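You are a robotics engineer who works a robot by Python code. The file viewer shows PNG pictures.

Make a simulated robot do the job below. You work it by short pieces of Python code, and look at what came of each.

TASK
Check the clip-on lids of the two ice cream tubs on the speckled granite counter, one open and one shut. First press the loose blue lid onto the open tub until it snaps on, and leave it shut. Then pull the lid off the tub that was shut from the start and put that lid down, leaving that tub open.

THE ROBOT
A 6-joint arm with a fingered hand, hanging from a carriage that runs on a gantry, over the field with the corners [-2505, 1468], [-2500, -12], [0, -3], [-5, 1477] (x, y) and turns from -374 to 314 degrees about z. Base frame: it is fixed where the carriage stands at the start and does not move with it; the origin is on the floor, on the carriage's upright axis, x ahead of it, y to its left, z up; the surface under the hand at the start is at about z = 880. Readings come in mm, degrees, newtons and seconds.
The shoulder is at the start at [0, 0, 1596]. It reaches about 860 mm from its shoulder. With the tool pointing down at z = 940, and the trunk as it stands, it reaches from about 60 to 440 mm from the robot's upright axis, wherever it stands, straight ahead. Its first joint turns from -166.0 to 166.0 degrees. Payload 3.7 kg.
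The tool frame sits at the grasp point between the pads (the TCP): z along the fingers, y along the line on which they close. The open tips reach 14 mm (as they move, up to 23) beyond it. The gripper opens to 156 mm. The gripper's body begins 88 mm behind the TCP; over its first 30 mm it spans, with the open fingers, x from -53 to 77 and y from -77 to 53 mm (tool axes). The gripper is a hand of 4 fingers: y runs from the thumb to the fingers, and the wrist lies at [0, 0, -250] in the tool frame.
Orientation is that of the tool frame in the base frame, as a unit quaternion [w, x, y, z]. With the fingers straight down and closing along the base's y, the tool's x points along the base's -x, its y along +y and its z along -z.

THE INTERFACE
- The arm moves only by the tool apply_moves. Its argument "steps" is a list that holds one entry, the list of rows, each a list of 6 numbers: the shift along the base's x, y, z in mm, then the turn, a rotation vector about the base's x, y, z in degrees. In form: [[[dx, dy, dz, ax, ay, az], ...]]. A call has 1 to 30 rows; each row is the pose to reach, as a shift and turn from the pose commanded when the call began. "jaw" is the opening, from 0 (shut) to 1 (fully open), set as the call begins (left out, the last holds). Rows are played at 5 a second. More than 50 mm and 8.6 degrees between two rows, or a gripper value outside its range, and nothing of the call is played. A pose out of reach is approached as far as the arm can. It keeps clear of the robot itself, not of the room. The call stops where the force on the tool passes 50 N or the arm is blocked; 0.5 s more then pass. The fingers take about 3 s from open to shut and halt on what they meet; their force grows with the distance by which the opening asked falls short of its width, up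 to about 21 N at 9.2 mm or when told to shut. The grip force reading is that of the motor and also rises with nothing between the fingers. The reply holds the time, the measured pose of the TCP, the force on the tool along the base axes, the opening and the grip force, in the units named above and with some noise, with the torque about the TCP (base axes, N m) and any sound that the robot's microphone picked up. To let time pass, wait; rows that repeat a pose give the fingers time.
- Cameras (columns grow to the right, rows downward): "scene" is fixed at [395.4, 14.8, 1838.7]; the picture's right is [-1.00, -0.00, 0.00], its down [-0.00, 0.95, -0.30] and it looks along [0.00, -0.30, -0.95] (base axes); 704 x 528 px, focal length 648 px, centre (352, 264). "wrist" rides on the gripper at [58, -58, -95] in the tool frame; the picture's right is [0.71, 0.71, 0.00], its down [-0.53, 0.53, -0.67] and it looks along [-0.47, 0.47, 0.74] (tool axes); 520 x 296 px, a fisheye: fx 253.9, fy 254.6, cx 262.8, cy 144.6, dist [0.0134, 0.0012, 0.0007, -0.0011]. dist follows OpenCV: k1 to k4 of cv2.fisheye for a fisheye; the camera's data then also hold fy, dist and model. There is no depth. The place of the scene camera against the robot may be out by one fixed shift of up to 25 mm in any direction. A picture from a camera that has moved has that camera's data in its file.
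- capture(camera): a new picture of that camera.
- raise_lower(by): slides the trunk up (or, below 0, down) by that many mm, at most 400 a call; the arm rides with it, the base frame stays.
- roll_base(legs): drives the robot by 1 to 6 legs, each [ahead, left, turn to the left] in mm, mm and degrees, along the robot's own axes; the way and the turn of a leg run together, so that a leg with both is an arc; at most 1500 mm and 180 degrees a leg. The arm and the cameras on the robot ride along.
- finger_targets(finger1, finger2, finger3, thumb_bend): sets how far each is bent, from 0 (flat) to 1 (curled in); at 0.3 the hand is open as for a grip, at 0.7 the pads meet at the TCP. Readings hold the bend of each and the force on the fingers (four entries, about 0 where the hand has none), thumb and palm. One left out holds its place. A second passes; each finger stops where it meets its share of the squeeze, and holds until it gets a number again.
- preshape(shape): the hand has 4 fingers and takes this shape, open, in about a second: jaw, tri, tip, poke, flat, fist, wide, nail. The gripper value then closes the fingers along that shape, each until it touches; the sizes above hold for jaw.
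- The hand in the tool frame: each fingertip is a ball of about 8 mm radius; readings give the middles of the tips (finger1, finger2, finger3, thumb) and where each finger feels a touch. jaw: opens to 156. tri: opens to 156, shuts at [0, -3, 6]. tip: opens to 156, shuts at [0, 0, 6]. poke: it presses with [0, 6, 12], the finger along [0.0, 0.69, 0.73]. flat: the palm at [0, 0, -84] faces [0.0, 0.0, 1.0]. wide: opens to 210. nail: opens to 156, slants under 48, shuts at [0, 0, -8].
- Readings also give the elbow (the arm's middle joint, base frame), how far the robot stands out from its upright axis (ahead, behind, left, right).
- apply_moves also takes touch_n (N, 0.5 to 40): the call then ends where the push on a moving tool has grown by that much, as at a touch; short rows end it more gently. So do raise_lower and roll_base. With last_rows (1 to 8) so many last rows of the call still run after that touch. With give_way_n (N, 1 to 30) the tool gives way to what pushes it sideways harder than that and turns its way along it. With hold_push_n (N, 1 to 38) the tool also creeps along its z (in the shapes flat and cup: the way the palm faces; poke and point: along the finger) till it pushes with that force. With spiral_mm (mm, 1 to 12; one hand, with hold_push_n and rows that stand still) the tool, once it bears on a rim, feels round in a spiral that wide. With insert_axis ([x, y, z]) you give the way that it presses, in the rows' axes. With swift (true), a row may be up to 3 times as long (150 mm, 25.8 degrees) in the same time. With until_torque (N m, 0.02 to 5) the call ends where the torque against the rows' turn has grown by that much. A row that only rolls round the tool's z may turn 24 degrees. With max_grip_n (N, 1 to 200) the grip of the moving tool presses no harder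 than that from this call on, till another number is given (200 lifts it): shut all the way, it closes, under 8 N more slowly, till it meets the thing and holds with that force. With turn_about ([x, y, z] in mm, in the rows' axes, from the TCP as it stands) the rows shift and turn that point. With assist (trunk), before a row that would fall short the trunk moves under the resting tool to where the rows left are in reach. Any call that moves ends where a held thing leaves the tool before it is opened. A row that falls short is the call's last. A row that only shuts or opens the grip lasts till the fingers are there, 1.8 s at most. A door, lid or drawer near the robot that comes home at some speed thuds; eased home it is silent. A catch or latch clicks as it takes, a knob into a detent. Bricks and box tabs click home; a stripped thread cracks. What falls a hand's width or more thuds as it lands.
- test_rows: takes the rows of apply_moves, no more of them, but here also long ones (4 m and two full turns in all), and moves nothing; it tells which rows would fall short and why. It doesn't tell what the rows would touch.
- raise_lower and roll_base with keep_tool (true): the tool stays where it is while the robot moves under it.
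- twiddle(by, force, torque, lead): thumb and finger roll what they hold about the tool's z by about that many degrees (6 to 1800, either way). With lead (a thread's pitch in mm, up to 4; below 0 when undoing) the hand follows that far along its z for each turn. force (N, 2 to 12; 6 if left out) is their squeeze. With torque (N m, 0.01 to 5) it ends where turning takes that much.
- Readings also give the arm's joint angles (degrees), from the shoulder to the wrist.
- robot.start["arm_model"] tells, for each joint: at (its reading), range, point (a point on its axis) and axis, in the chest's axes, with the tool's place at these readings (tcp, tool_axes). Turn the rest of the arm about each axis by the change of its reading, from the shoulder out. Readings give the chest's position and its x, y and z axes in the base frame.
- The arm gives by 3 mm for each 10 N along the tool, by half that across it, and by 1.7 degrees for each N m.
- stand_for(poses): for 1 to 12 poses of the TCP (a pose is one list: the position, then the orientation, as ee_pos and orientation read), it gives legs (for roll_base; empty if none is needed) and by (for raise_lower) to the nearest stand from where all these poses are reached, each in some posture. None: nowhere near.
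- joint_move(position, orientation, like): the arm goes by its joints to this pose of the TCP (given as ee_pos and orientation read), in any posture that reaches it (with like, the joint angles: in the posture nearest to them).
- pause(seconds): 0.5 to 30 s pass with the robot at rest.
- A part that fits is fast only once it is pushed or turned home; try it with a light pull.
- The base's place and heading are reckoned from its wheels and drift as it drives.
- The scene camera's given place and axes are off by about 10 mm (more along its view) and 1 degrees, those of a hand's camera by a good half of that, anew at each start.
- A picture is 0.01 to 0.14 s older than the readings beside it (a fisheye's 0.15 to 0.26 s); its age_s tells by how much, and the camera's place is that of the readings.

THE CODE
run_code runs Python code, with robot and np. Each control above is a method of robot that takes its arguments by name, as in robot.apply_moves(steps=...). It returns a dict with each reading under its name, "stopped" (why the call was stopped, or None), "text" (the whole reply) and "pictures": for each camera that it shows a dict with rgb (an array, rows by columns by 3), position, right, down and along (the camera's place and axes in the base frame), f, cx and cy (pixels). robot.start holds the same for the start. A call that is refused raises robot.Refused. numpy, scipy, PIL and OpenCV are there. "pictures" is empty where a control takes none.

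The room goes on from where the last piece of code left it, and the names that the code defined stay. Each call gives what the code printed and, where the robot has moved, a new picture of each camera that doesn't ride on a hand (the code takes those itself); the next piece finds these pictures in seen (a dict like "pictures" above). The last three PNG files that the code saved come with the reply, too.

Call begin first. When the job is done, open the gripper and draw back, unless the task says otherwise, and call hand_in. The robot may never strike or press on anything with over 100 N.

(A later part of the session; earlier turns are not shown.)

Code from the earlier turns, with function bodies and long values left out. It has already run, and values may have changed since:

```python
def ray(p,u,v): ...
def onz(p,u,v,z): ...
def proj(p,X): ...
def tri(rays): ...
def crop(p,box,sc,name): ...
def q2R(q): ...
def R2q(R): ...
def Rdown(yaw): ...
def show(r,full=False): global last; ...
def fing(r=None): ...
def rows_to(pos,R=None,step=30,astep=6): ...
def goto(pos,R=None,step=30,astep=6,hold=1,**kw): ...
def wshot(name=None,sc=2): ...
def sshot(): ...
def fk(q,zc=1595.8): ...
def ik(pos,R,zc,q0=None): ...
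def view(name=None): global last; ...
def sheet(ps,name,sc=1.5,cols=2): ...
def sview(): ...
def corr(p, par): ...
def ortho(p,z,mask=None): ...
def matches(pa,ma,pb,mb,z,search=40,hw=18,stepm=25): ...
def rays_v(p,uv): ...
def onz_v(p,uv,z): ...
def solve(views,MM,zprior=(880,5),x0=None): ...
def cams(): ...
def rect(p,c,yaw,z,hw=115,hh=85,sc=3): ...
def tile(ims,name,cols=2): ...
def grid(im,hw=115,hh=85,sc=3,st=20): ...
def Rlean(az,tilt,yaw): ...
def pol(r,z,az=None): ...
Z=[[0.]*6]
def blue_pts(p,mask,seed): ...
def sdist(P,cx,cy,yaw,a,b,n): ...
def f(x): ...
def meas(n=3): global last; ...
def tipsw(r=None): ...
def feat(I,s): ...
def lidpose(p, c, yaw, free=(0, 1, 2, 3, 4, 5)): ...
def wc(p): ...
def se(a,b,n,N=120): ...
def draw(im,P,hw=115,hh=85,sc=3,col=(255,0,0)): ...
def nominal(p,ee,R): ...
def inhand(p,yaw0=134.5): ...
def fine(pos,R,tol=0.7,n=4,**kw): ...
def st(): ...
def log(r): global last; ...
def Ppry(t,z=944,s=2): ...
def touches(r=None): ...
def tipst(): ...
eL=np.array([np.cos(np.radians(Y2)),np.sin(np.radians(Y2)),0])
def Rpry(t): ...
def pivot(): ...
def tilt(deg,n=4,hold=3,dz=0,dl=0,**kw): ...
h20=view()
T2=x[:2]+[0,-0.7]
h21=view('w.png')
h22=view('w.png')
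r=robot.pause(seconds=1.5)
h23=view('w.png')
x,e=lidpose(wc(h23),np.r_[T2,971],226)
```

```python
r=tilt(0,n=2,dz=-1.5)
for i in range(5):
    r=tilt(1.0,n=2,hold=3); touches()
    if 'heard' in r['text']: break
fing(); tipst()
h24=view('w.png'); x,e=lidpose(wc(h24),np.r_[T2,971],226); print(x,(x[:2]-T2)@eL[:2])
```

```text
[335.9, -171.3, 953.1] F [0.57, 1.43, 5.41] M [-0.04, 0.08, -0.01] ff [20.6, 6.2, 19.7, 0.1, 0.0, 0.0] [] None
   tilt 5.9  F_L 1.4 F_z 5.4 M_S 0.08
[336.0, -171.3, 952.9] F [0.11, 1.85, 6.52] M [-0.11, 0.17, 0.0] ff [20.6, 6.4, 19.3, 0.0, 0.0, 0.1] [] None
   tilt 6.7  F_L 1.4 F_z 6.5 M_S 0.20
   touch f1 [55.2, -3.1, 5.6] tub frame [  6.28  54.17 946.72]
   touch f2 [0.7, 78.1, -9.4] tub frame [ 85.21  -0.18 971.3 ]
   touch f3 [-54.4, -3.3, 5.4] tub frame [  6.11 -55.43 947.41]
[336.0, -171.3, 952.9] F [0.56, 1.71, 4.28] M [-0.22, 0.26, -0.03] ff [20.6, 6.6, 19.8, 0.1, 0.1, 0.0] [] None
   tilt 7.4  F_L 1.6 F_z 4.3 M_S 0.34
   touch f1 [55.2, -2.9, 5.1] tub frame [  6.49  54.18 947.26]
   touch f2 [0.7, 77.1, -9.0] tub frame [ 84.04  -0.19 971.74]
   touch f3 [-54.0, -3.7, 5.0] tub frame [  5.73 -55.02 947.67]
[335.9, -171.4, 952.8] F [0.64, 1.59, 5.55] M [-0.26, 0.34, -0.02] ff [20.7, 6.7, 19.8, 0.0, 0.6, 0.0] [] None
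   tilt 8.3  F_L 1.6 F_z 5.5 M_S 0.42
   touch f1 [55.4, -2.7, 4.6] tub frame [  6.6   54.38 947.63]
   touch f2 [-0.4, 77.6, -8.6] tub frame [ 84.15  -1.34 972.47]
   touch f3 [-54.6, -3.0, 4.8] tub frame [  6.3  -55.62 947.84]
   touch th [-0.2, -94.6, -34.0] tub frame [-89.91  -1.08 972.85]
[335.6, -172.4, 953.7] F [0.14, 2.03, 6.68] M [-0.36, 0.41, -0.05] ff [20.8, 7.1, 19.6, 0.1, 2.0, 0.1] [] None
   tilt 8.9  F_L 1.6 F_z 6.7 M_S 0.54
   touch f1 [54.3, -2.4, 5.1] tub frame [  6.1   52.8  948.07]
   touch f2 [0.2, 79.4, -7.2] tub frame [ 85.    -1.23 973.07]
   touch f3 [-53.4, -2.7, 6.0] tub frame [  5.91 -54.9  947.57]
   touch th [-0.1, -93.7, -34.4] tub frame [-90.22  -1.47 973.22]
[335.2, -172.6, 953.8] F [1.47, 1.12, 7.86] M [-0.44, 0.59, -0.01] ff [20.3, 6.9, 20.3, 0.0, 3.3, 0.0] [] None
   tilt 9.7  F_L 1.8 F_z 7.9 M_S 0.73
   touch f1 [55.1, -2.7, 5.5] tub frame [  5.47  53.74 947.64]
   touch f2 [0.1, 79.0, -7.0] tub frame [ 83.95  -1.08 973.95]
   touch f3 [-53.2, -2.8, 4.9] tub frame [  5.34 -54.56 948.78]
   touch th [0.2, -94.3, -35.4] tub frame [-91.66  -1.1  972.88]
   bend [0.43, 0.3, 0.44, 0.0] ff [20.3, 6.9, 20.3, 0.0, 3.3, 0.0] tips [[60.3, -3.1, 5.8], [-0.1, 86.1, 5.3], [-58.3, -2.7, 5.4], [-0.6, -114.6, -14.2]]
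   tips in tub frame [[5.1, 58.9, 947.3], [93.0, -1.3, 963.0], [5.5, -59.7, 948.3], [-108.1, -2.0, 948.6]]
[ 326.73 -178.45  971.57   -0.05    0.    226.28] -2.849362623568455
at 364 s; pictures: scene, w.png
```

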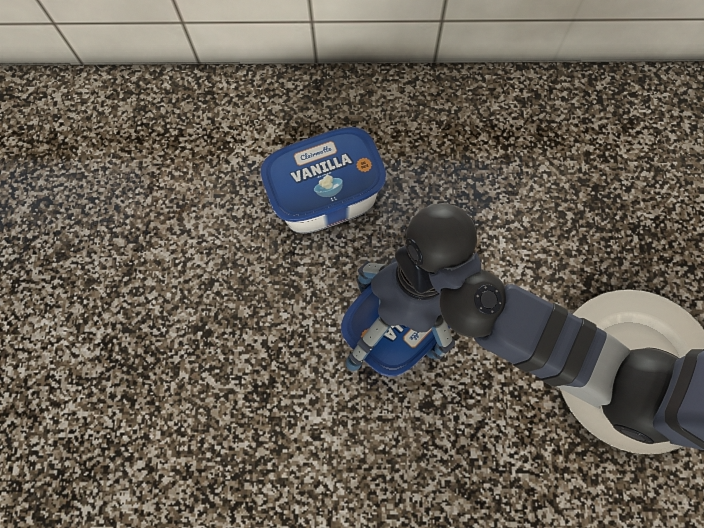

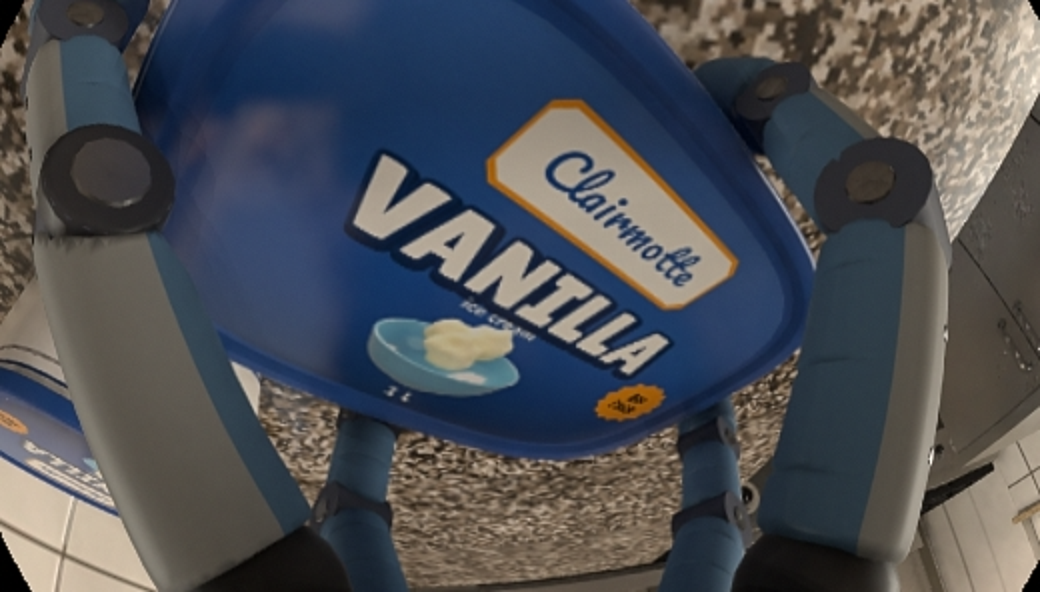

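```python
r=robot.finger_targets(finger2=0.1); log(r)
r=tilt(-11,n=11,dz=1.0); touches()
r=tilt(-11,n=11); touches(); st()
r=robot.finger_targets(finger2=0.3); log(r); touches()
r=robot.finger_targets(finger2=0.5); log(r); 
r=robot.pause(seconds=1.5); log(r); fing(); touches(); tipst()
h25=view('w.png'); x,e=lidpose(wc(h25),np.r_[T2,971],226); print(x,(x[:2]-T2)@eL[:2])
```

```text
[334.9, -174.5, 953.6] F [-0.07, -1.28, 5.72] M [-0.13, 0.21, 0.01] ff [20.1, 0.0, 21.4, 0.0, 1.7, 0.0] [] None
[333.6, -172.8, 953.0] F [-0.1, -0.47, 3.03] M [0.01, -0.02, 0.01] ff [20.6, 0.0, 20.5, 0.1, 0.0, 0.1] [] None
   tilt -0.2  F_L -0.4 F_z 3.0 M_S -0.02
   touch f1 [55.0, -0.8, 5.0] tub frame [  5.05  54.66 947.82]
   touch f3 [-54.0, -0.8, 5.4] tub frame [  5.29 -54.34 947.78]
[335.5, -171.1, 952.5] F [-0.41, 0.79, 2.56] M [0.04, -0.07, 0.0] ff [20.8, 0.0, 19.8, 0.0, 0.0, 0.1] [] None
   tilt -10.7  F_L 0.3 F_z 2.6 M_S -0.08
   touch f1 [55.1, -0.4, 5.0] tub frame [  7.03  54.58 947.44]
   touch f3 [-52.9, 0.0, 6.3] tub frame [  7.54 -53.43 946.52]
   joints [26.0, 17.2, 0.0, 87.4, -30.7, -110.4, -42.6] zc 1483.0
[335.6, -171.1, 952.5] F [-0.51, 0.41, 2.97] M [0.04, -0.09, 0.01] ff [20.8, 1.7, 20.0, 0.0, 0.0, 0.1] [] None
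   touch f1 [55.4, 0.3, 5.3] tub frame [  7.73  54.8  947.02]
   touch f2 [-0.1, 72.4, -33.8] tub frame [ 86.01  -0.34 972.3 ]
   touch f3 [-53.2, 0.5, 5.9] tub frame [  8.17 -53.8  946.82]
[336.0, -170.7, 952.5] F [0.49, 1.59, 2.35] M [0.05, -0.04, 0.04] ff [20.8, 2.8, 19.9, 0.0, 0.0, 0.0] [] None
[336.0, -170.7, 952.5] F [0.61, 1.61, 2.52] M [0.02, -0.04, 0.0] ff [20.8, 2.8, 20.1, 0.1, 0.1, 0.1] [] None
   bend [0.44, 0.28, 0.44, 0.0] ff [20.8, 2.8, 20.1, 0.1, 0.1, 0.1] tips [[60.3, -0.5, 6.5], [0.3, 89.0, 3.6], [-58.5, -1.4, 6.1], [0.4, -115.7, -15.3]]
   touch f1 [55.5, -1.8, 4.9] tub frame [  6.3   54.89 947.8 ]
   touch f2 [-0.4, 71.6, -34.2] tub frame [ 85.86  -0.64 972.84]
   touch f3 [-52.7, -1.2, 5.9] tub frame [  7.07 -53.31 947.13]
   tips in tub frame [[7.3, 59.7, 946.0], [96.0, -0.1, 932.5], [6.9, -59.1, 947.0], [-101.7, -0.4, 989.0]]
[ 327.55 -176.21  972.16   -0.06   -0.    226.5 ] -0.6766527477297227
at 374 s; pictures: scene, w.png
```

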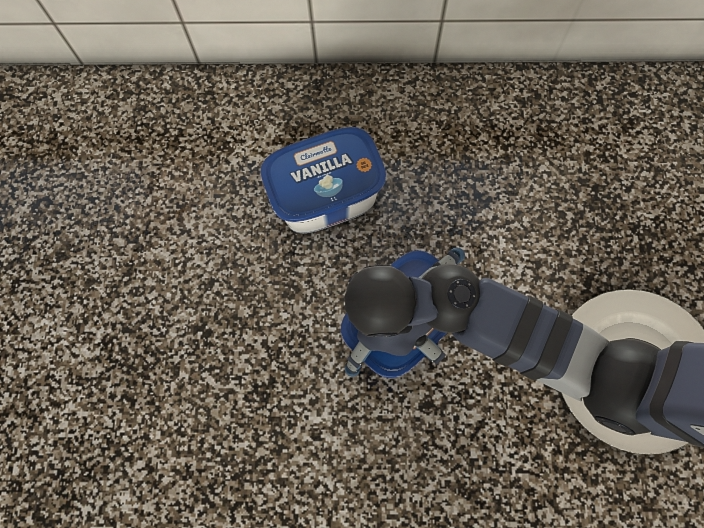

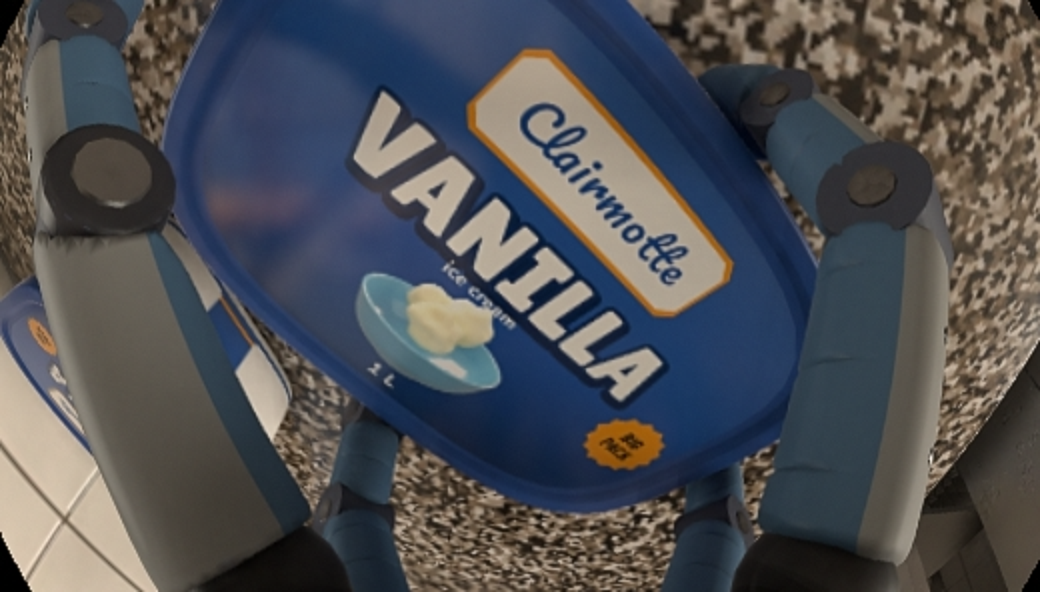

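```python
r=robot.apply_moves(steps=[Z*12],jaw=0.42,max_grip_n=200); log(r); fing(); touches()
r=robot.finger_targets(thumb_bend=0.0); log(r); fing(); touches()
r=robot.finger_targets(thumb_bend=0.0); log(r)
r=robot.pause(seconds=1.0); log(r); fing(); touches(); tipst()
h26=view('w.png'); x,e=lidpose(wc(h26),np.r_[T2,971],226); print(x,(x[:2]-T2)@eL[:2])
```

```text
[335.2, -171.8, 955.8] F [0.96, 1.87, 6.64] M [-0.6, 0.66, -0.01] ff [21.2, 21.3, 20.4, 0.0, 17.3, 0.0] [] None
   bend [0.43, 0.35, 0.44, 0.33] ff [21.2, 21.3, 20.4, 0.0, 17.3, 0.0] tips [[59.8, -2.3, 6.1], [-0.8, 75.9, 7.2], [-58.0, -2.1, 7.2], [-0.1, -95.6, 1.3]]
   touch f1 [56.2, -1.7, 5.5] tub frame [  4.86  55.42 950.74]
   touch f2 [0.3, 69.1, -33.2] tub frame [ 82.54  -0.33 972.95]
   touch f3 [-54.5, -2.2, 5.6] tub frame [  4.52 -55.28 950.89]
   touch th [0.5, -94.3, 4.4] tub frame [-85.13  -0.4  972.29]
[334.8, -171.6, 952.7] F [0.5, 0.91, 1.87] M [-0.09, 0.08, -0.06] ff [20.5, 14.7, 19.5, 0.0, 0.0, 0.1] [] None
   bend [0.43, 0.38, 0.44, 0.04] ff [20.5, 14.7, 19.5, 0.0, 0.0, 0.1] tips [[60.3, -7.0, 6.4], [0.1, 70.3, 8.9], [-57.5, -7.3, 6.3], [-0.5, -121.3, -18.2]]
   touch f1 [56.2, -7.0, 4.4] tub frame [ -0.09  55.84 949.6 ]
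   touch f2 [-1.0, 66.2, -30.2] tub frame [ 78.56  -1.25 969.17]
   touch f3 [-53.2, -6.3, 4.9] tub frame [  0.57 -53.56 949.32]
[334.9, -171.6, 952.7] F [-0.34, 0.58, -0.41] M [-0.07, 0.08, -0.04] ff [20.6, 14.6, 19.6, 0.0, 0.0, 0.0] [] None
[334.9, -171.6, 952.7] F [-0.16, 0.7, -0.36] M [-0.07, 0.07, 0.01] ff [20.6, 14.5, 19.4, 0.1, 0.0, 0.0] [] None
   bend [0.43, 0.38, 0.44, 0.06] ff [20.6, 14.5, 19.4, 0.1, 0.0, 0.0] tips [[60.3, -7.0, 6.4], [0.1, 70.3, 8.9], [-57.5, -7.3, 6.3], [0.0, -119.9, -17.2]]
   touch f1 [56.1, -7.2, 5.3] tub frame [ -0.39  55.66 948.76]
   touch f2 [0.9, 66.1, -29.0] tub frame [ 78.29   0.58 968.  ]
   touch f3 [-53.5, -7.1, 5.1] tub frame [ -0.18 -53.93 949.28]
   tips in tub frame [[-0.4, 59.9, 947.6], [74.9, -0.3, 930.0], [-0.6, -57.9, 948.2], [-106.3, -0.4, 993.4]]
[ 322.9  -182.19  971.2     0.01   -0.03  226.32] -8.201256881474135
at 380 s; pictures: scene, w.png
```

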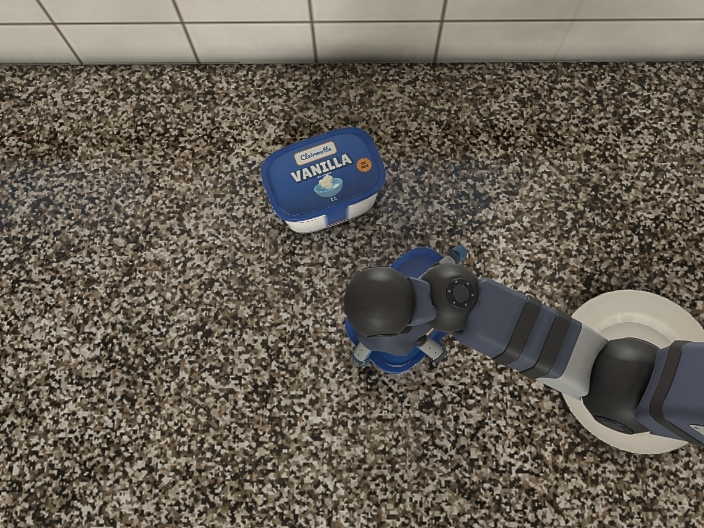

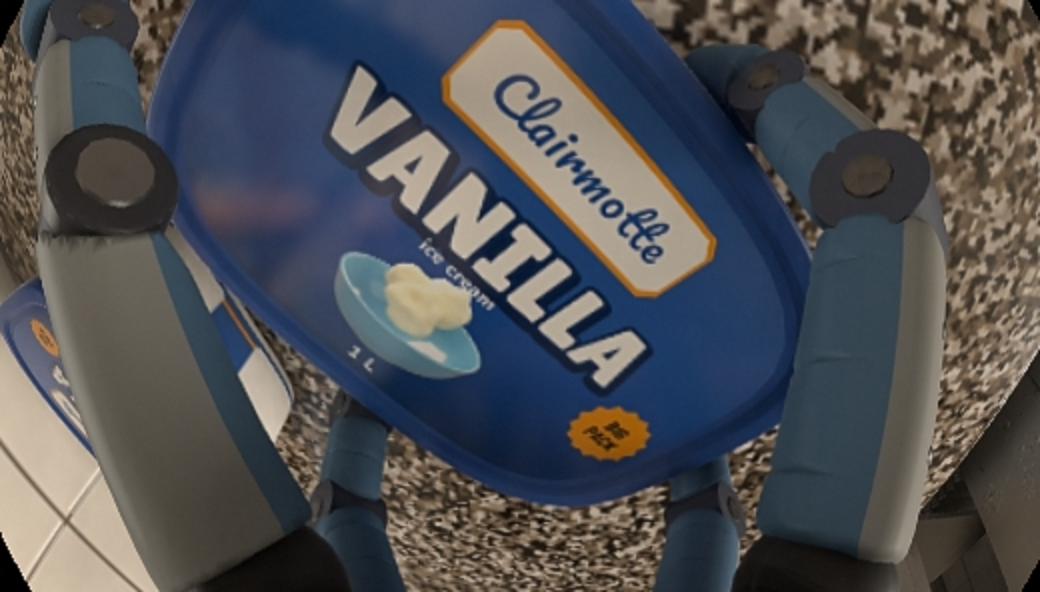

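```python
r=tilt(0,n=3,dz=-3.0)
for i in range(5):
    r=tilt(1.0,n=2,hold=3); touches()
    if 'heard' in r['text']: break
fing(); tipst()
h27=view('w.png'); x,e=lidpose(wc(h27),np.r_[T2,971],226); print(x,(x[:2]-T2)@eL[:2])
```

```text
[334.8, -172.4, 951.9] F [-2.03, 0.69, 9.19] M [0.03, -0.01, -0.02] ff [21.8, 13.6, 19.4, 0.0, 0.0, 0.0] [] None
   tilt -11.3  F_L -0.9 F_z 9.2 M_S -0.03
[334.7, -172.3, 952.0] F [-0.91, 0.5, 5.32] M [-0.19, 0.2, -0.02] ff [21.5, 14.8, 20.0, 0.0, 0.1, 0.0] [] None
   tilt -10.3  F_L -0.3 F_z 5.3 M_S 0.28
   touch f1 [54.3, -6.5, 4.4] tub frame [ -0.15  53.52 948.63]
   touch f2 [-0.3, 66.5, -29.5] tub frame [ 77.82  -0.9  969.12]
   touch f3 [-52.9, -7.7, 4.8] tub frame [ -1.25 -53.69 948.85]
[334.8, -172.1, 952.0] F [-0.32, 0.24, 4.02] M [-0.33, 0.37, -0.01] ff [21.2, 15.2, 20.4, 0.0, 0.1, 0.1] [] None
   tilt -9.7  F_L -0.1 F_z 4.0 M_S 0.49
   touch f1 [56.1, -7.7, 5.3] tub frame [ -1.28  55.37 947.87]
   touch f2 [0.5, 65.5, -28.9] tub frame [ 76.75   0.02 969.46]
   touch f3 [-53.1, -7.1, 5.4] tub frame [ -0.47 -53.83 948.07]
[334.9, -172.1, 952.0] F [-0.75, 0.34, 4.35] M [-0.26, 0.3, -0.05] ff [21.5, 12.9, 20.0, 0.1, 0.0, 0.0] ['heard: pop'] None
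   tilt -9.1  F_L -0.3 F_z 4.3 M_S 0.40
   touch f1 [55.4, -7.0, 5.1] tub frame [ -0.44  54.6  947.87]
   touch f2 [0.0, 64.7, -27.7] tub frame [ 75.65  -0.56 969.15]
   touch f3 [-53.0, -7.5, 6.0] tub frame [ -0.85 -53.8  947.45]
   bend [0.44, 0.38, 0.44, 0.07] ff [21.5, 12.9, 20.0, 0.1, 0.0, 0.0] tips [[60.3, -7.0, 6.4], [-0.3, 69.2, 8.7], [-57.5, -7.3, 6.3], [0.0, -119.9, -17.2]]
   tips in tub frame [[-0.7, 59.5, 946.6], [74.4, -1.0, 932.5], [-0.7, -58.3, 947.1], [-108.3, -0.9, 987.9]]
[ 321.01 -182.33  971.87    0.15   -0.13  226.37] -9.617226008214063
at 386 s; pictures: scene, w.png
```

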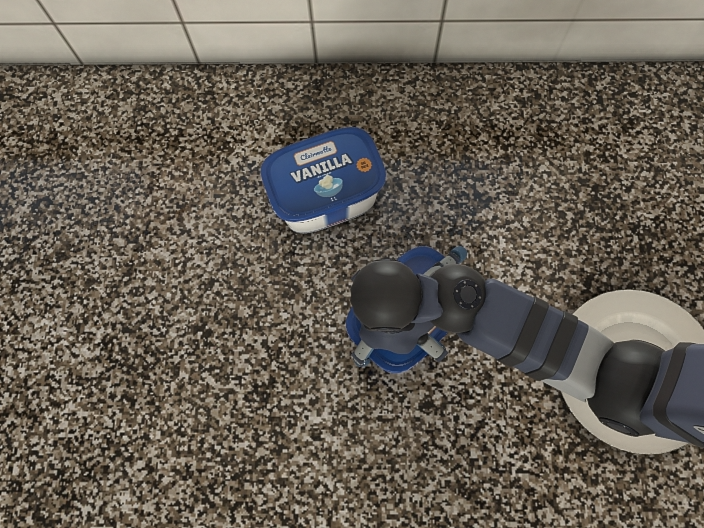

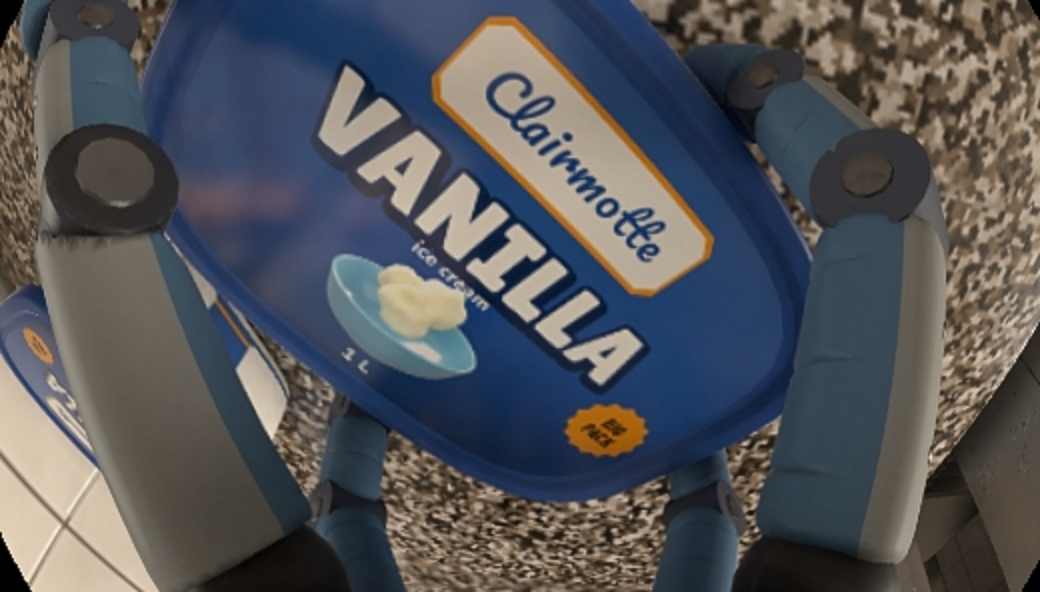

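```python
r=robot.finger_targets(finger2=0.3); log(r); touches()
r=robot.finger_targets(finger2=0.1); log(r); touches()
r=tilt(-2,n=2,hold=3,dz=0.5)
r=robot.apply_moves(steps=[Z*12],jaw=1.0); log(r); fing(); touches(); tipst()
h28=view('w.png'); x,e=lidpose(wc(h28),np.r_[T2,971],226); print(x)
```

```text
[334.3, -172.9, 952.4] F [-2.15, -0.44, 5.55] M [-0.05, 0.1, 0.01] ff [22.0, 9.9, 19.9, 0.0, 0.0, 0.1] [] None
   touch f1 [55.1, -6.1, 4.5] tub frame [ -0.4   54.19 948.76]
   touch f2 [0.5, 64.5, -31.2] tub frame [ 74.8   -0.22 973.72]
   touch f3 [-53.3, -5.9, 5.8] tub frame [ -0.19 -54.21 947.63]
[334.8, -172.5, 953.2] F [-3.41, -1.45, 6.71] M [-0.06, 0.05, 0.03] ff [21.6, 0.1, 20.7, 0.0, 0.0, 0.0] [] None
   touch f1 [54.8, -2.5, 5.7] tub frame [  3.63  53.82 947.87]
   touch f3 [-53.0, -2.0, 5.5] tub frame [  4.36 -53.98 948.1 ]
[335.4, -172.6, 951.2] F [-3.04, -1.53, 6.06] M [-0.06, 0.05, -0.03] ff [21.9, 0.0, 20.7, 0.1, 0.1, 0.0] [] None
   tilt -10.2  F_L -3.2 F_z 6.1 M_S 0.08
[335.1, -171.1, 952.1] F [-0.26, -0.35, 0.53] M [0.01, -0.02, 0.0] ff [0.0, 0.0, 0.0, 0.1, 0.0, 0.0] ['heard: snap'] None
   bend [0.05, 0.06, 0.04, 0.0] ff [0.0, 0.0, 0.0, 0.1, 0.0, 0.0] tips [[113.8, -0.2, -12.2], [-0.6, 114.1, -10.7], [-114.3, -0.1, -11.5], [-0.1, -112.6, -13.7]]
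   no touch
   tips in tub frame [[10.2, 113.6, 963.8], [122.5, -0.9, 942.9], [10.1, -114.5, 963.8], [-100.3, -0.1, 985.0]]
[ 324.6  -181.02  971.43    0.     -0.07  226.34]
at 394 s; pictures: scene, w.png
```

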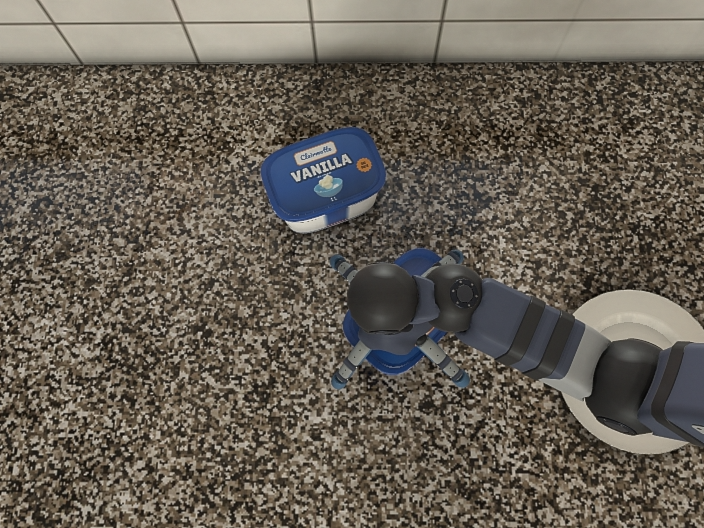

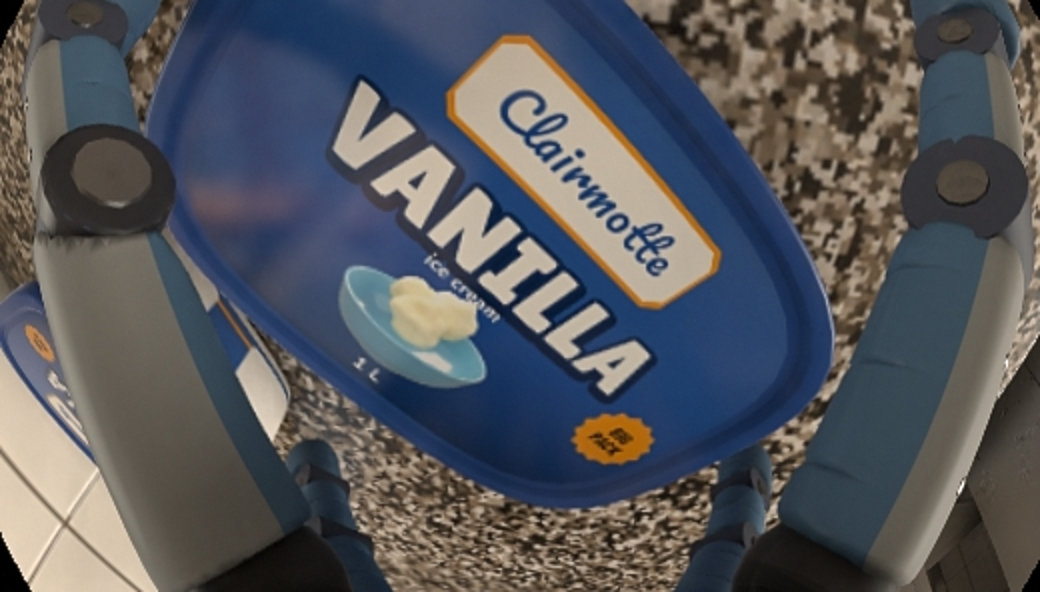

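```python
T2=x[:2]+[0,-0.5]; Y2=x[5]-180
eL=np.array([np.cos(np.radians(Y2)),np.sin(np.radians(Y2)),0]); eS=np.array([-eL[1],eL[0],0])
r=goto(Ppry(-11,946.5,7),Rpry(-11),step=3,astep=2); 
fine(Ppry(-11,946.5,7),Rpry(-11),tol=1.0,n=2); touches(); tipst()
r=robot.apply_moves(steps=[Z*16],jaw=0.42,max_grip_n=200); log(r); fing(); touches()
r=robot.finger_targets(thumb_bend=0.0); log(r)
r=robot.finger_targets(thumb_bend=0.0); log(r)
r=robot.pause(seconds=1.0); log(r); fing(); touches(); tipst()
def lidnow(name=None):
    h=view(name); x,e=lidpose(wc(h),np.r_[T2,972],Y2+180)
    d=np.r_[x[:2]-T2,0]; t=np.array([x[3],x[4],0]); tp_=tipsw(); pv=(tp_[0]+tp_[2])/2-np.r_[T2,0]
    print('   lid L %.1f S %.1f z %.1f  end-up %.2f roll %.2f yaw %.1f | pinch L %.1f fit %.2f'%(d@eL,d@eS,x[2],-t@eS,t@eL,x[5]-180,pv@eL,e)); return x
lidnow('w.png');
```

```text
t 394.6 pos [331.7, -175.6, 951.0] yaw -43.5 zax [-0.13, -0.139, -0.982] F [0.1, 0.4, -0.9] M [0.0, 0.01, 0.01] w 209.6 g 0.0 stop None
    ["joints allow a turn about the tool's z of: [210.0, -130.0]"]
  err [-1.58  0.17  1.29] [ 0.17  0.01 -0.07]
  err [1.12 0.27 0.89] [ 0.24 -0.02 -0.03]
t 400.1 pos [331.0, -176.2, 951.6] yaw -43.6 zax [-0.132, -0.134, -0.982] F [0.6, -0.3, 0.3] M [0.02, 0.04, 0.01] w 209.6 g 0.1 stop None
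    ['mean force: [-0.11, -0.37, 0.4]']
   no touch
   tips in tub frame [[10.4, 112.8, 964.0], [122.3, -1.5, 940.7], [10.3, -115.3, 962.5], [-99.7, -1.2, 986.2]]
[329.9, -175.6, 954.4] F [-0.44, 0.02, 3.43] M [-0.73, 0.72, -0.01] ff [19.7, 20.0, 19.4, 0.0, 18.2, 0.0] [] None
   bend [0.44, 0.33, 0.43, 0.32] ff [19.7, 20.0, 19.4, 0.0, 18.2, 0.0] tips [[58.7, -2.2, 6.5], [0.4, 79.4, 5.1], [-59.8, -2.1, 7.1], [0.1, -97.4, 1.3]]
   touch f1 [53.8, -1.6, 4.4] tub frame [  5.61  54.07 950.59]
   touch f2 [0.1, 71.1, -35.0] tub frame [ 84.95   0.05 973.1 ]
   touch f3 [-54.5, -2.2, 5.5] tub frame [  4.42 -54.23 949.37]
   touch th [-0.2, -95.3, 5.2] tub frame [-86.21   0.32 970.05]
[328.5, -175.4, 951.7] F [-0.11, 0.39, 0.1] M [-0.16, 0.1, -0.04] ff [18.9, 14.4, 18.7, 0.0, 0.1, 0.0] [] None
[328.6, -175.4, 951.7] F [-0.39, 0.33, -2.52] M [-0.18, 0.09, 0.02] ff [18.9, 14.2, 18.7, 0.0, 0.0, 0.0] [] None
[328.6, -175.4, 951.6] F [-0.55, 0.1, -2.68] M [-0.11, 0.15, -0.02] ff [19.0, 14.3, 18.7, 0.0, 0.0, 0.1] [] None
   bend [0.44, 0.36, 0.44, 0.02] ff [19.0, 14.3, 18.7, 0.0, 0.0, 0.1] tips [[57.8, -7.1, 5.9], [0.2, 74.7, 8.2], [-58.8, -7.0, 6.0], [-0.2, -115.9, -15.4]]
   touch f1 [54.6, -6.8, 6.1] tub frame [ -0.66  55.94 947.06]
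   touch f2 [-0.5, 67.3, -31.4] tub frame [ 79.27   0.79 969.5 ]
   touch f3 [-54.9, -6.5, 5.8] tub frame [ -0.3  -53.56 947.02]
   tips in tub frame [[-0.9, 59.1, 947.3], [78.9, 1.6, 929.2], [-0.8, -57.5, 946.9], [-103.6, 1.0, 988.9]]
   lid L -6.3 S 0.5 z 972.5  end-up 0.15 roll -0.07 yaw 46.3 | pinch L -0.9 fit 0.16
at 408 s; pictures: scene, w.png
```

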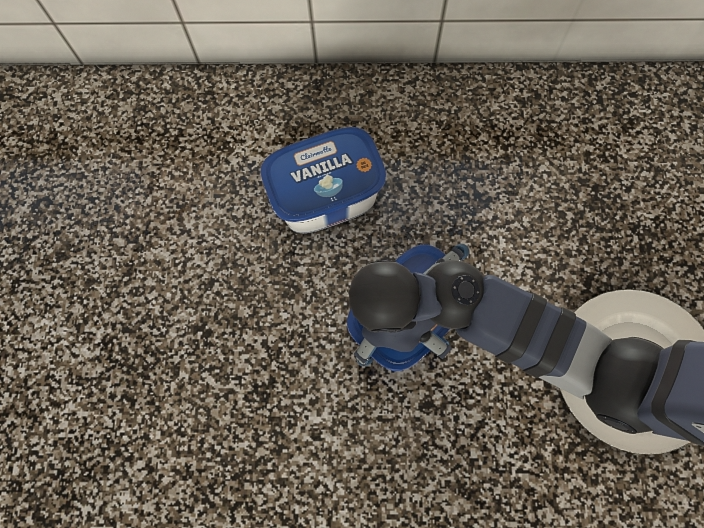

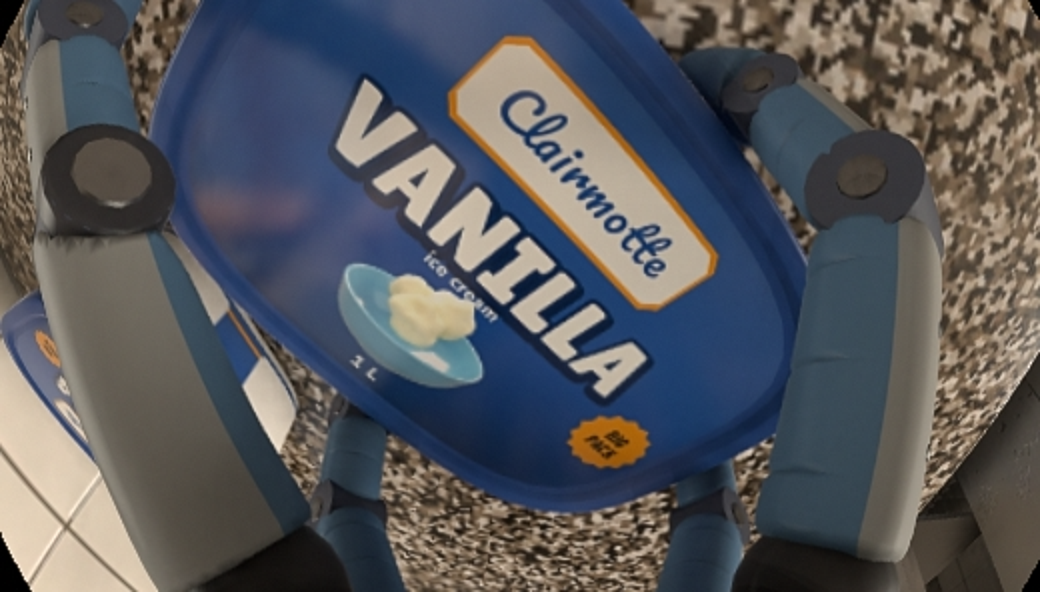

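```python
r=tilt(0,n=3,dz=-4.0)
popped=False
for i in range(7):
    r=tilt(1.0,n=2,hold=3,dz=-0.2)
    if 'pop' in r['text']: popped=True; break
print('popped',popped); touches(); lidnow()
if popped:
    for i in range(3):
        r=tilt(1.2,n=3,hold=3); touches(); lidnow('w.png')
fing(); tipst()
```

```text
[329.3, -174.7, 951.4] F [-3.73, -1.0, 7.86] M [-0.05, 0.07, -0.01] ff [20.2, 12.0, 18.7, 0.0, 0.0, 0.1] [] None
   tilt -11.0  F_L -3.3 F_z 7.9 M_S 0.08
[329.2, -174.7, 951.5] F [-1.25, -1.32, 4.32] M [-0.19, 0.22, -0.05] ff [19.5, 13.5, 19.5, 0.0, 0.0, 0.1] [] None
   tilt -10.5  F_L -1.8 F_z 4.3 M_S 0.29
[329.2, -174.6, 951.5] F [-0.33, -1.09, 2.89] M [-0.33, 0.36, 0.01] ff [19.1, 13.9, 19.7, 0.1, 0.0, 0.0] [] None
   tilt -9.9  F_L -1.0 F_z 2.9 M_S 0.49
[329.2, -175.0, 951.8] F [-0.28, 0.5, 3.8] M [-0.43, 0.5, -0.02] ff [19.7, 14.9, 18.9, 0.0, 0.1, 0.0] [] None
   tilt -9.0  F_L 0.2 F_z 3.8 M_S 0.66
[329.3, -175.1, 951.6] F [0.57, 1.35, 4.96] M [-0.42, 0.51, -0.06] ff [19.6, 16.2, 19.7, 0.1, 0.0, 0.0] ['heard: pop'] None
   tilt -8.1  F_L 1.4 F_z 5.0 M_S 0.66
popped True
   touch f1 [54.2, -6.9, 6.1] tub frame [  0.21  55.24 946.63]
   touch f2 [0.2, 68.7, -29.6] tub frame [ 80.07   1.18 971.26]
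   touch f3 [-54.4, -6.5, 6.5] tub frame [  0.53 -53.36 945.98]
   lid L -7.2 S 1.8 z 972.9  end-up 0.24 roll 0.09 yaw 45.9 | pinch L 0.1 fit 0.16
[330.6, -176.6, 951.9] F [0.44, 1.55, 5.62] M [-0.53, 0.58, -0.03] ff [19.4, 16.2, 19.3, 0.1, 0.0, 0.0] [] None
   tilt -7.0  F_L 1.4 F_z 5.6 M_S 0.78
   touch f1 [53.8, -6.9, 6.3] tub frame [ -0.04  52.85 946.65]
   touch f2 [0.3, 67.8, -29.6] tub frame [ 78.6   -0.54 973.04]
   touch f3 [-54.3, -7.6, 5.8] tub frame [ -0.42 -55.25 946.9 ]
   lid L -7.7 S 1.1 z 972.6  end-up 0.94 roll 0.04 yaw 45.9 | pinch L -0.8 fit 0.16
[329.1, -176.8, 952.9] F [-0.32, 0.79, 5.8] M [-0.5, 0.61, -0.11] ff [20.1, 15.2, 19.1, 0.0, 0.0, 0.0] [] None
   tilt -5.9  F_L 0.4 F_z 5.8 M_S 0.78
   touch f1 [53.9, -6.8, 6.0] tub frame [ -0.78  53.92 947.74]
   touch f2 [0.4, 67.7, -28.8] tub frame [ 76.81   0.26 974.65]
   touch f3 [-53.4, -8.0, 5.5] tub frame [ -2.06 -53.38 948.13]
   lid L -8.0 S -0.4 z 973.2  end-up 1.71 roll -0.01 yaw 45.7 | pinch L -1.9 fit 0.15
[329.6, -175.9, 952.6] F [-0.03, 0.59, 5.34] M [-0.57, 0.61, 0.0] ff [19.6, 15.5, 19.9, 0.0, 0.1, 0.0] [] None
   tilt -4.6  F_L 0.4 F_z 5.3 M_S 0.83
   touch f1 [53.4, -7.0, 5.9] tub frame [  0.14  53.68 947.4 ]
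   touch f2 [-1.0, 68.1, -29.9] tub frame [ 77.81  -0.88 976.91]
   touch f3 [-53.1, -8.2, 5.9] tub frame [ -1.19 -52.82 947.27]
   lid L -8.4 S 2.2 z 973.6  end-up 2.07 roll 0.02 yaw 46.0 | pinch L -0.7 fit 0.16
   bend [0.44, 0.36, 0.44, 0.02] ff [19.5, 15.7, 20.1, 0.0, 0.0, 0.0] tips [[57.8, -7.1, 5.9], [-0.3, 72.9, 8.9], [-59.2, -8.5, 6.1], [-0.2, -115.9, -15.4]]
   tips in tub frame [[0.1, 58.0, 947.4], [79.5, -0.2, 937.9], [-1.4, -59.0, 947.1], [-106.7, 0.1, 977.3]]
at 420 s; pictures: scene, w.png
```

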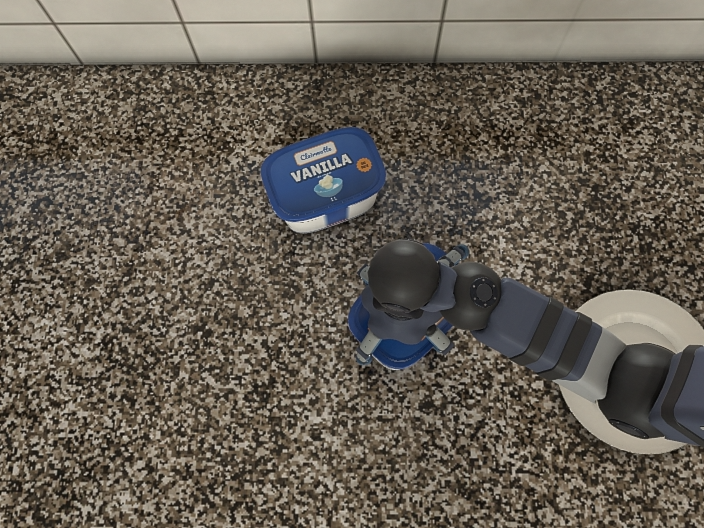

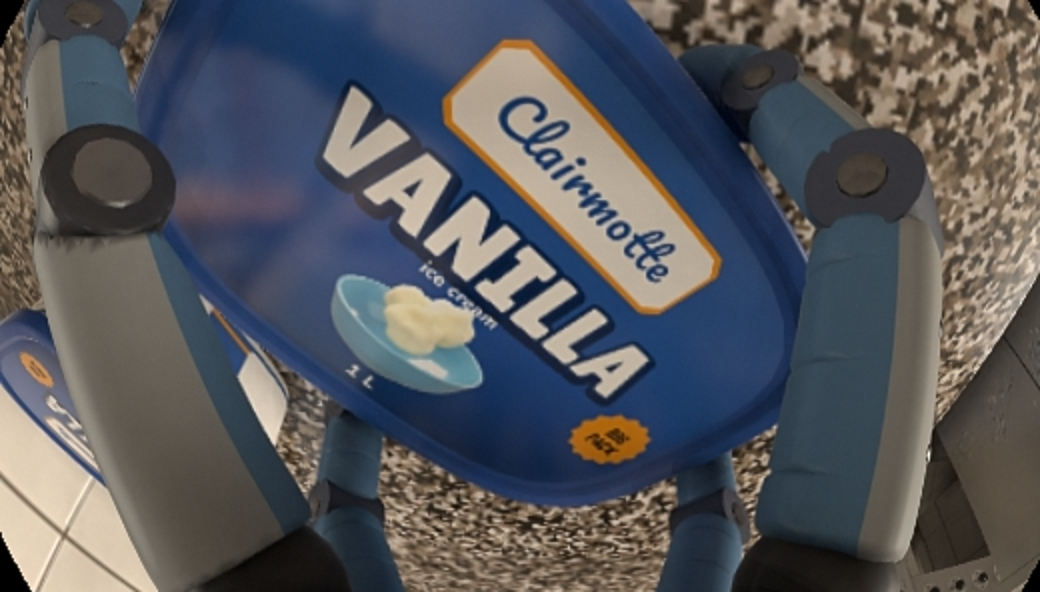

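```python
r=tilt(0,n=3,dz=-2.0); touches(); lidnow()
r=tilt(1.0,n=3,hold=3); touches(); lidnow('w.png'); fing(); tipst()
sp=sshot(); crop(sp,(330,230,490,390),6,'a.png')
```

```text
[330.6, -176.5, 951.5] F [1.24, 3.22, 8.28] M [-0.56, 0.64, -0.11] ff [20.6, 16.5, 19.3, 0.0, 0.1, 0.0] [] None
   tilt -4.8  F_L 3.2 F_z 8.3 M_S 0.85
   touch f1 [53.9, -7.0, 6.1] tub frame [  0.36  53.05 946.18]
   touch f2 [-0.5, 67.9, -29.8] tub frame [ 77.92  -1.55 975.55]
   touch f3 [-53.7, -8.1, 5.9] tub frame [ -0.86 -54.55 946.12]
   lid L -8.0 S -0.6 z 973.3  end-up 1.49 roll -0.15 yaw 45.6 | pinch L -0.5 fit 0.16
[330.2, -177.3, 951.8] F [0.48, 2.14, 7.9] M [-0.63, 0.65, -0.09] ff [20.2, 15.7, 19.5, 0.0, 0.0, 0.0] [] None
   tilt -3.8  F_L 1.9 F_z 7.9 M_S 0.90
   touch f1 [54.5, -7.4, 6.1] tub frame [ -0.69  53.41 946.5 ]
   touch f2 [0.2, 67.8, -30.4] tub frame [ 76.6  -1.3 977.6]
   touch f3 [-54.1, -7.8, 5.8] tub frame [ -1.42 -55.18 946.24]
   lid L -8.6 S 0.8 z 973.9  end-up 2.13 roll -0.05 yaw 45.6 | pinch L -1.3 fit 0.16
   bend [0.44, 0.37, 0.44, 0.02] ff [20.2, 15.6, 19.6, 0.0, 0.0, 0.1] tips [[57.8, -7.1, 5.9], [-0.3, 72.9, 8.9], [-59.2, -8.5, 6.1], [-0.2, -115.9, -15.4]]
   tips in tub frame [[-0.4, 56.7, 946.7], [79.1, -1.6, 938.0], [-2.2, -60.3, 946.0], [-107.7, -1.1, 974.9]]
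at 424 s; pictures: scene, w.png, a.png
```

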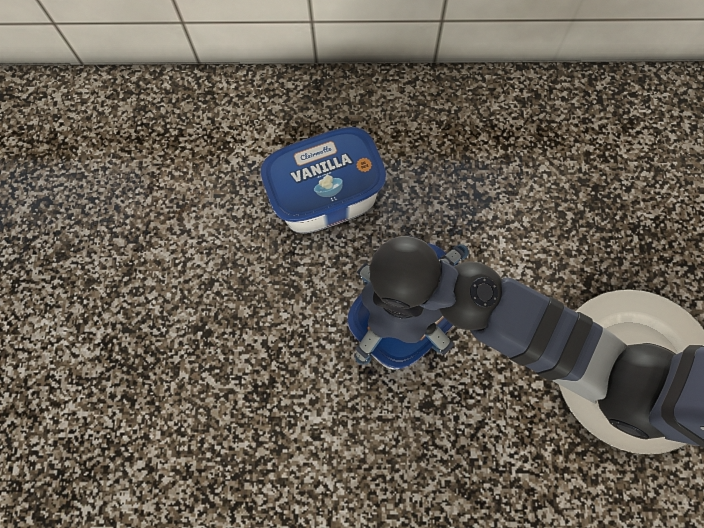

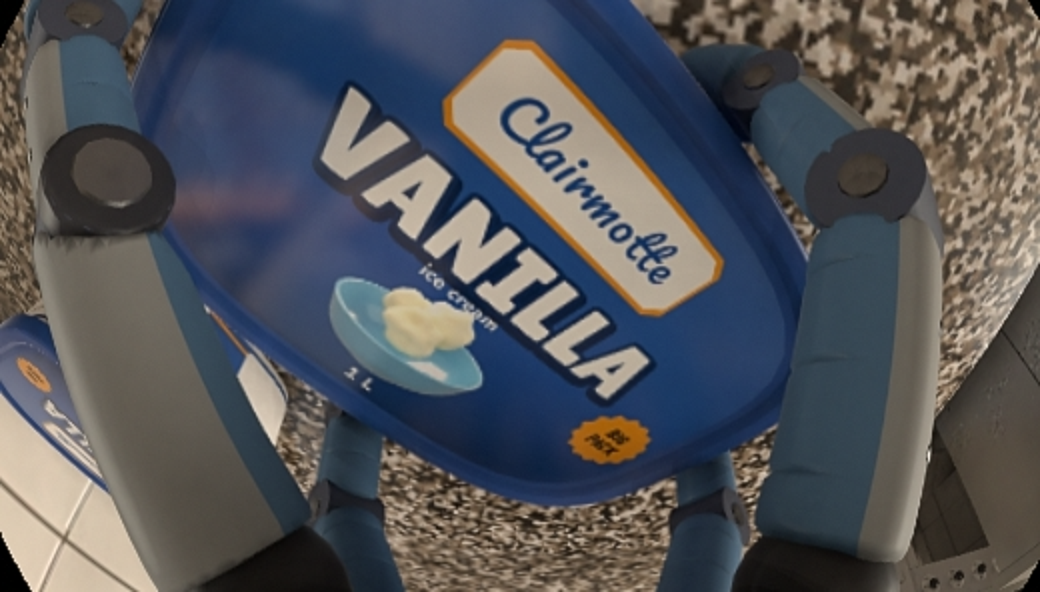

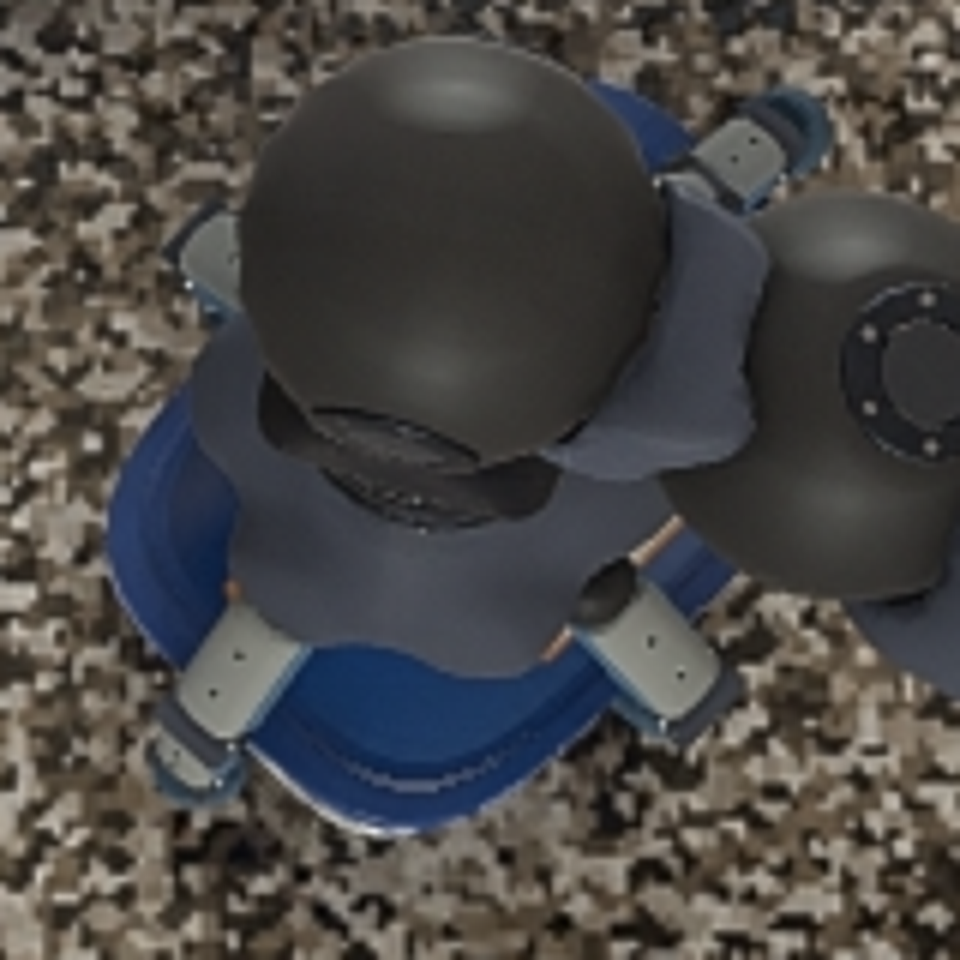

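```python
for i in range(4):
    r=tilt(0.8,n=3,hold=3); touches(); x=lidnow('w.png')
    if r['finger forces'][1]<10 or r['finger forces'][4]>1.5: break
fing(); tipst()
sp=sshot(); crop(sp,(330,230,490,390),6,'a.png')
```

```text
[330.0, -176.8, 951.6] F [1.24, 1.6, 7.96] M [-0.58, 0.68, -0.03] ff [19.8, 16.5, 19.9, 0.0, 0.0, 0.1] [] None
   tilt -3.1  F_L 2.0 F_z 8.0 M_S 0.89
   touch f1 [54.0, -7.6, 5.3] tub frame [ -0.56  53.37 946.71]
   touch f2 [-0.5, 67.0, -29.6] tub frame [ 75.64  -1.36 977.55]
   touch f3 [-54.3, -7.7, 5.7] tub frame [ -1.01 -54.93 946.33]
   lid L -9.5 S -0.5 z 973.9  end-up 2.39 roll -0.08 yaw 45.8 | pinch L -1.0 fit 0.16
[330.6, -177.5, 951.1] F [0.63, 1.15, 7.54] M [-0.59, 0.68, -0.07] ff [19.9, 16.0, 19.6, 0.0, 0.0, 0.0] [] None
   tilt -2.0  F_L 1.3 F_z 7.5 M_S 0.90
   touch f1 [54.0, -7.0, 5.5] tub frame [ -0.11  52.44 945.91]
   touch f2 [-0.5, 67.7, -30.1] tub frame [ 75.76  -2.13 978.82]
   touch f3 [-54.3, -7.9, 6.4] tub frame [ -1.09 -55.86 944.92]
   lid L -8.8 S -0.7 z 976.0  end-up 2.47 roll -0.13 yaw 45.6 | pinch L -1.0 fit 0.16
[330.7, -177.9, 950.9] F [1.63, 2.89, 9.49] M [-0.64, 0.69, -0.07] ff [20.3, 16.4, 19.4, 0.0, 0.4, 0.0] [] None
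   tilt -1.1  F_L 3.2 F_z 9.5 M_S 0.94
   touch f1 [53.8, -6.8, 6.7] tub frame [  0.03  51.89 944.27]
   touch f2 [-0.3, 68.6, -29.4] tub frame [ 75.98  -2.34 979.  ]
   touch f3 [-53.6, -7.6, 6.2] tub frame [ -1.   -55.51 944.91]
   touch th [0.4, -105.9, -19.0] tub frame [-98.69  -1.25 971.9 ]
   lid L -9.5 S -0.4 z 973.7  end-up 2.85 roll -0.12 yaw 45.4 | pinch L -1.1 fit 0.16
[331.2, -177.3, 950.6] F [1.05, 2.72, 9.34] M [-0.63, 0.72, -0.11] ff [20.5, 16.1, 19.3, 0.1, 0.7, 0.0] [] None
   tilt -1.1  F_L 2.7 F_z 9.3 M_S 0.95
   touch f1 [54.0, -7.3, 6.3] tub frame [  0.32  52.17 944.62]
   touch f2 [0.6, 67.1, -30.4] tub frame [ 75.27  -1.52 979.75]
   touch f3 [-54.6, -7.6, 6.3] tub frame [ -0.23 -56.43 944.26]
   touch th [-0.2, -105.6, -19.4] tub frame [-97.61  -1.89 971.96]
   lid L -10.5 S 0.4 z 974.3  end-up 2.73 roll -0.06 yaw 45.4 | pinch L 0.2 fit 0.15
   bend [0.44, 0.36, 0.44, 0.01] ff [20.4, 16.1, 19.5, 0.0, 0.6, 0.0] tips [[57.8, -7.1, 5.9], [-0.3, 72.9, 8.9], [-58.5, -7.5, 6.0], [-0.2, -115.9, -15.4]]
   tips in tub frame [[0.5, 56.0, 945.0], [80.3, -2.3, 940.3], [-0.1, -60.3, 944.5], [-108.0, -1.9, 968.1]]
at 431 s; pictures: scene, w.png, a.png
```

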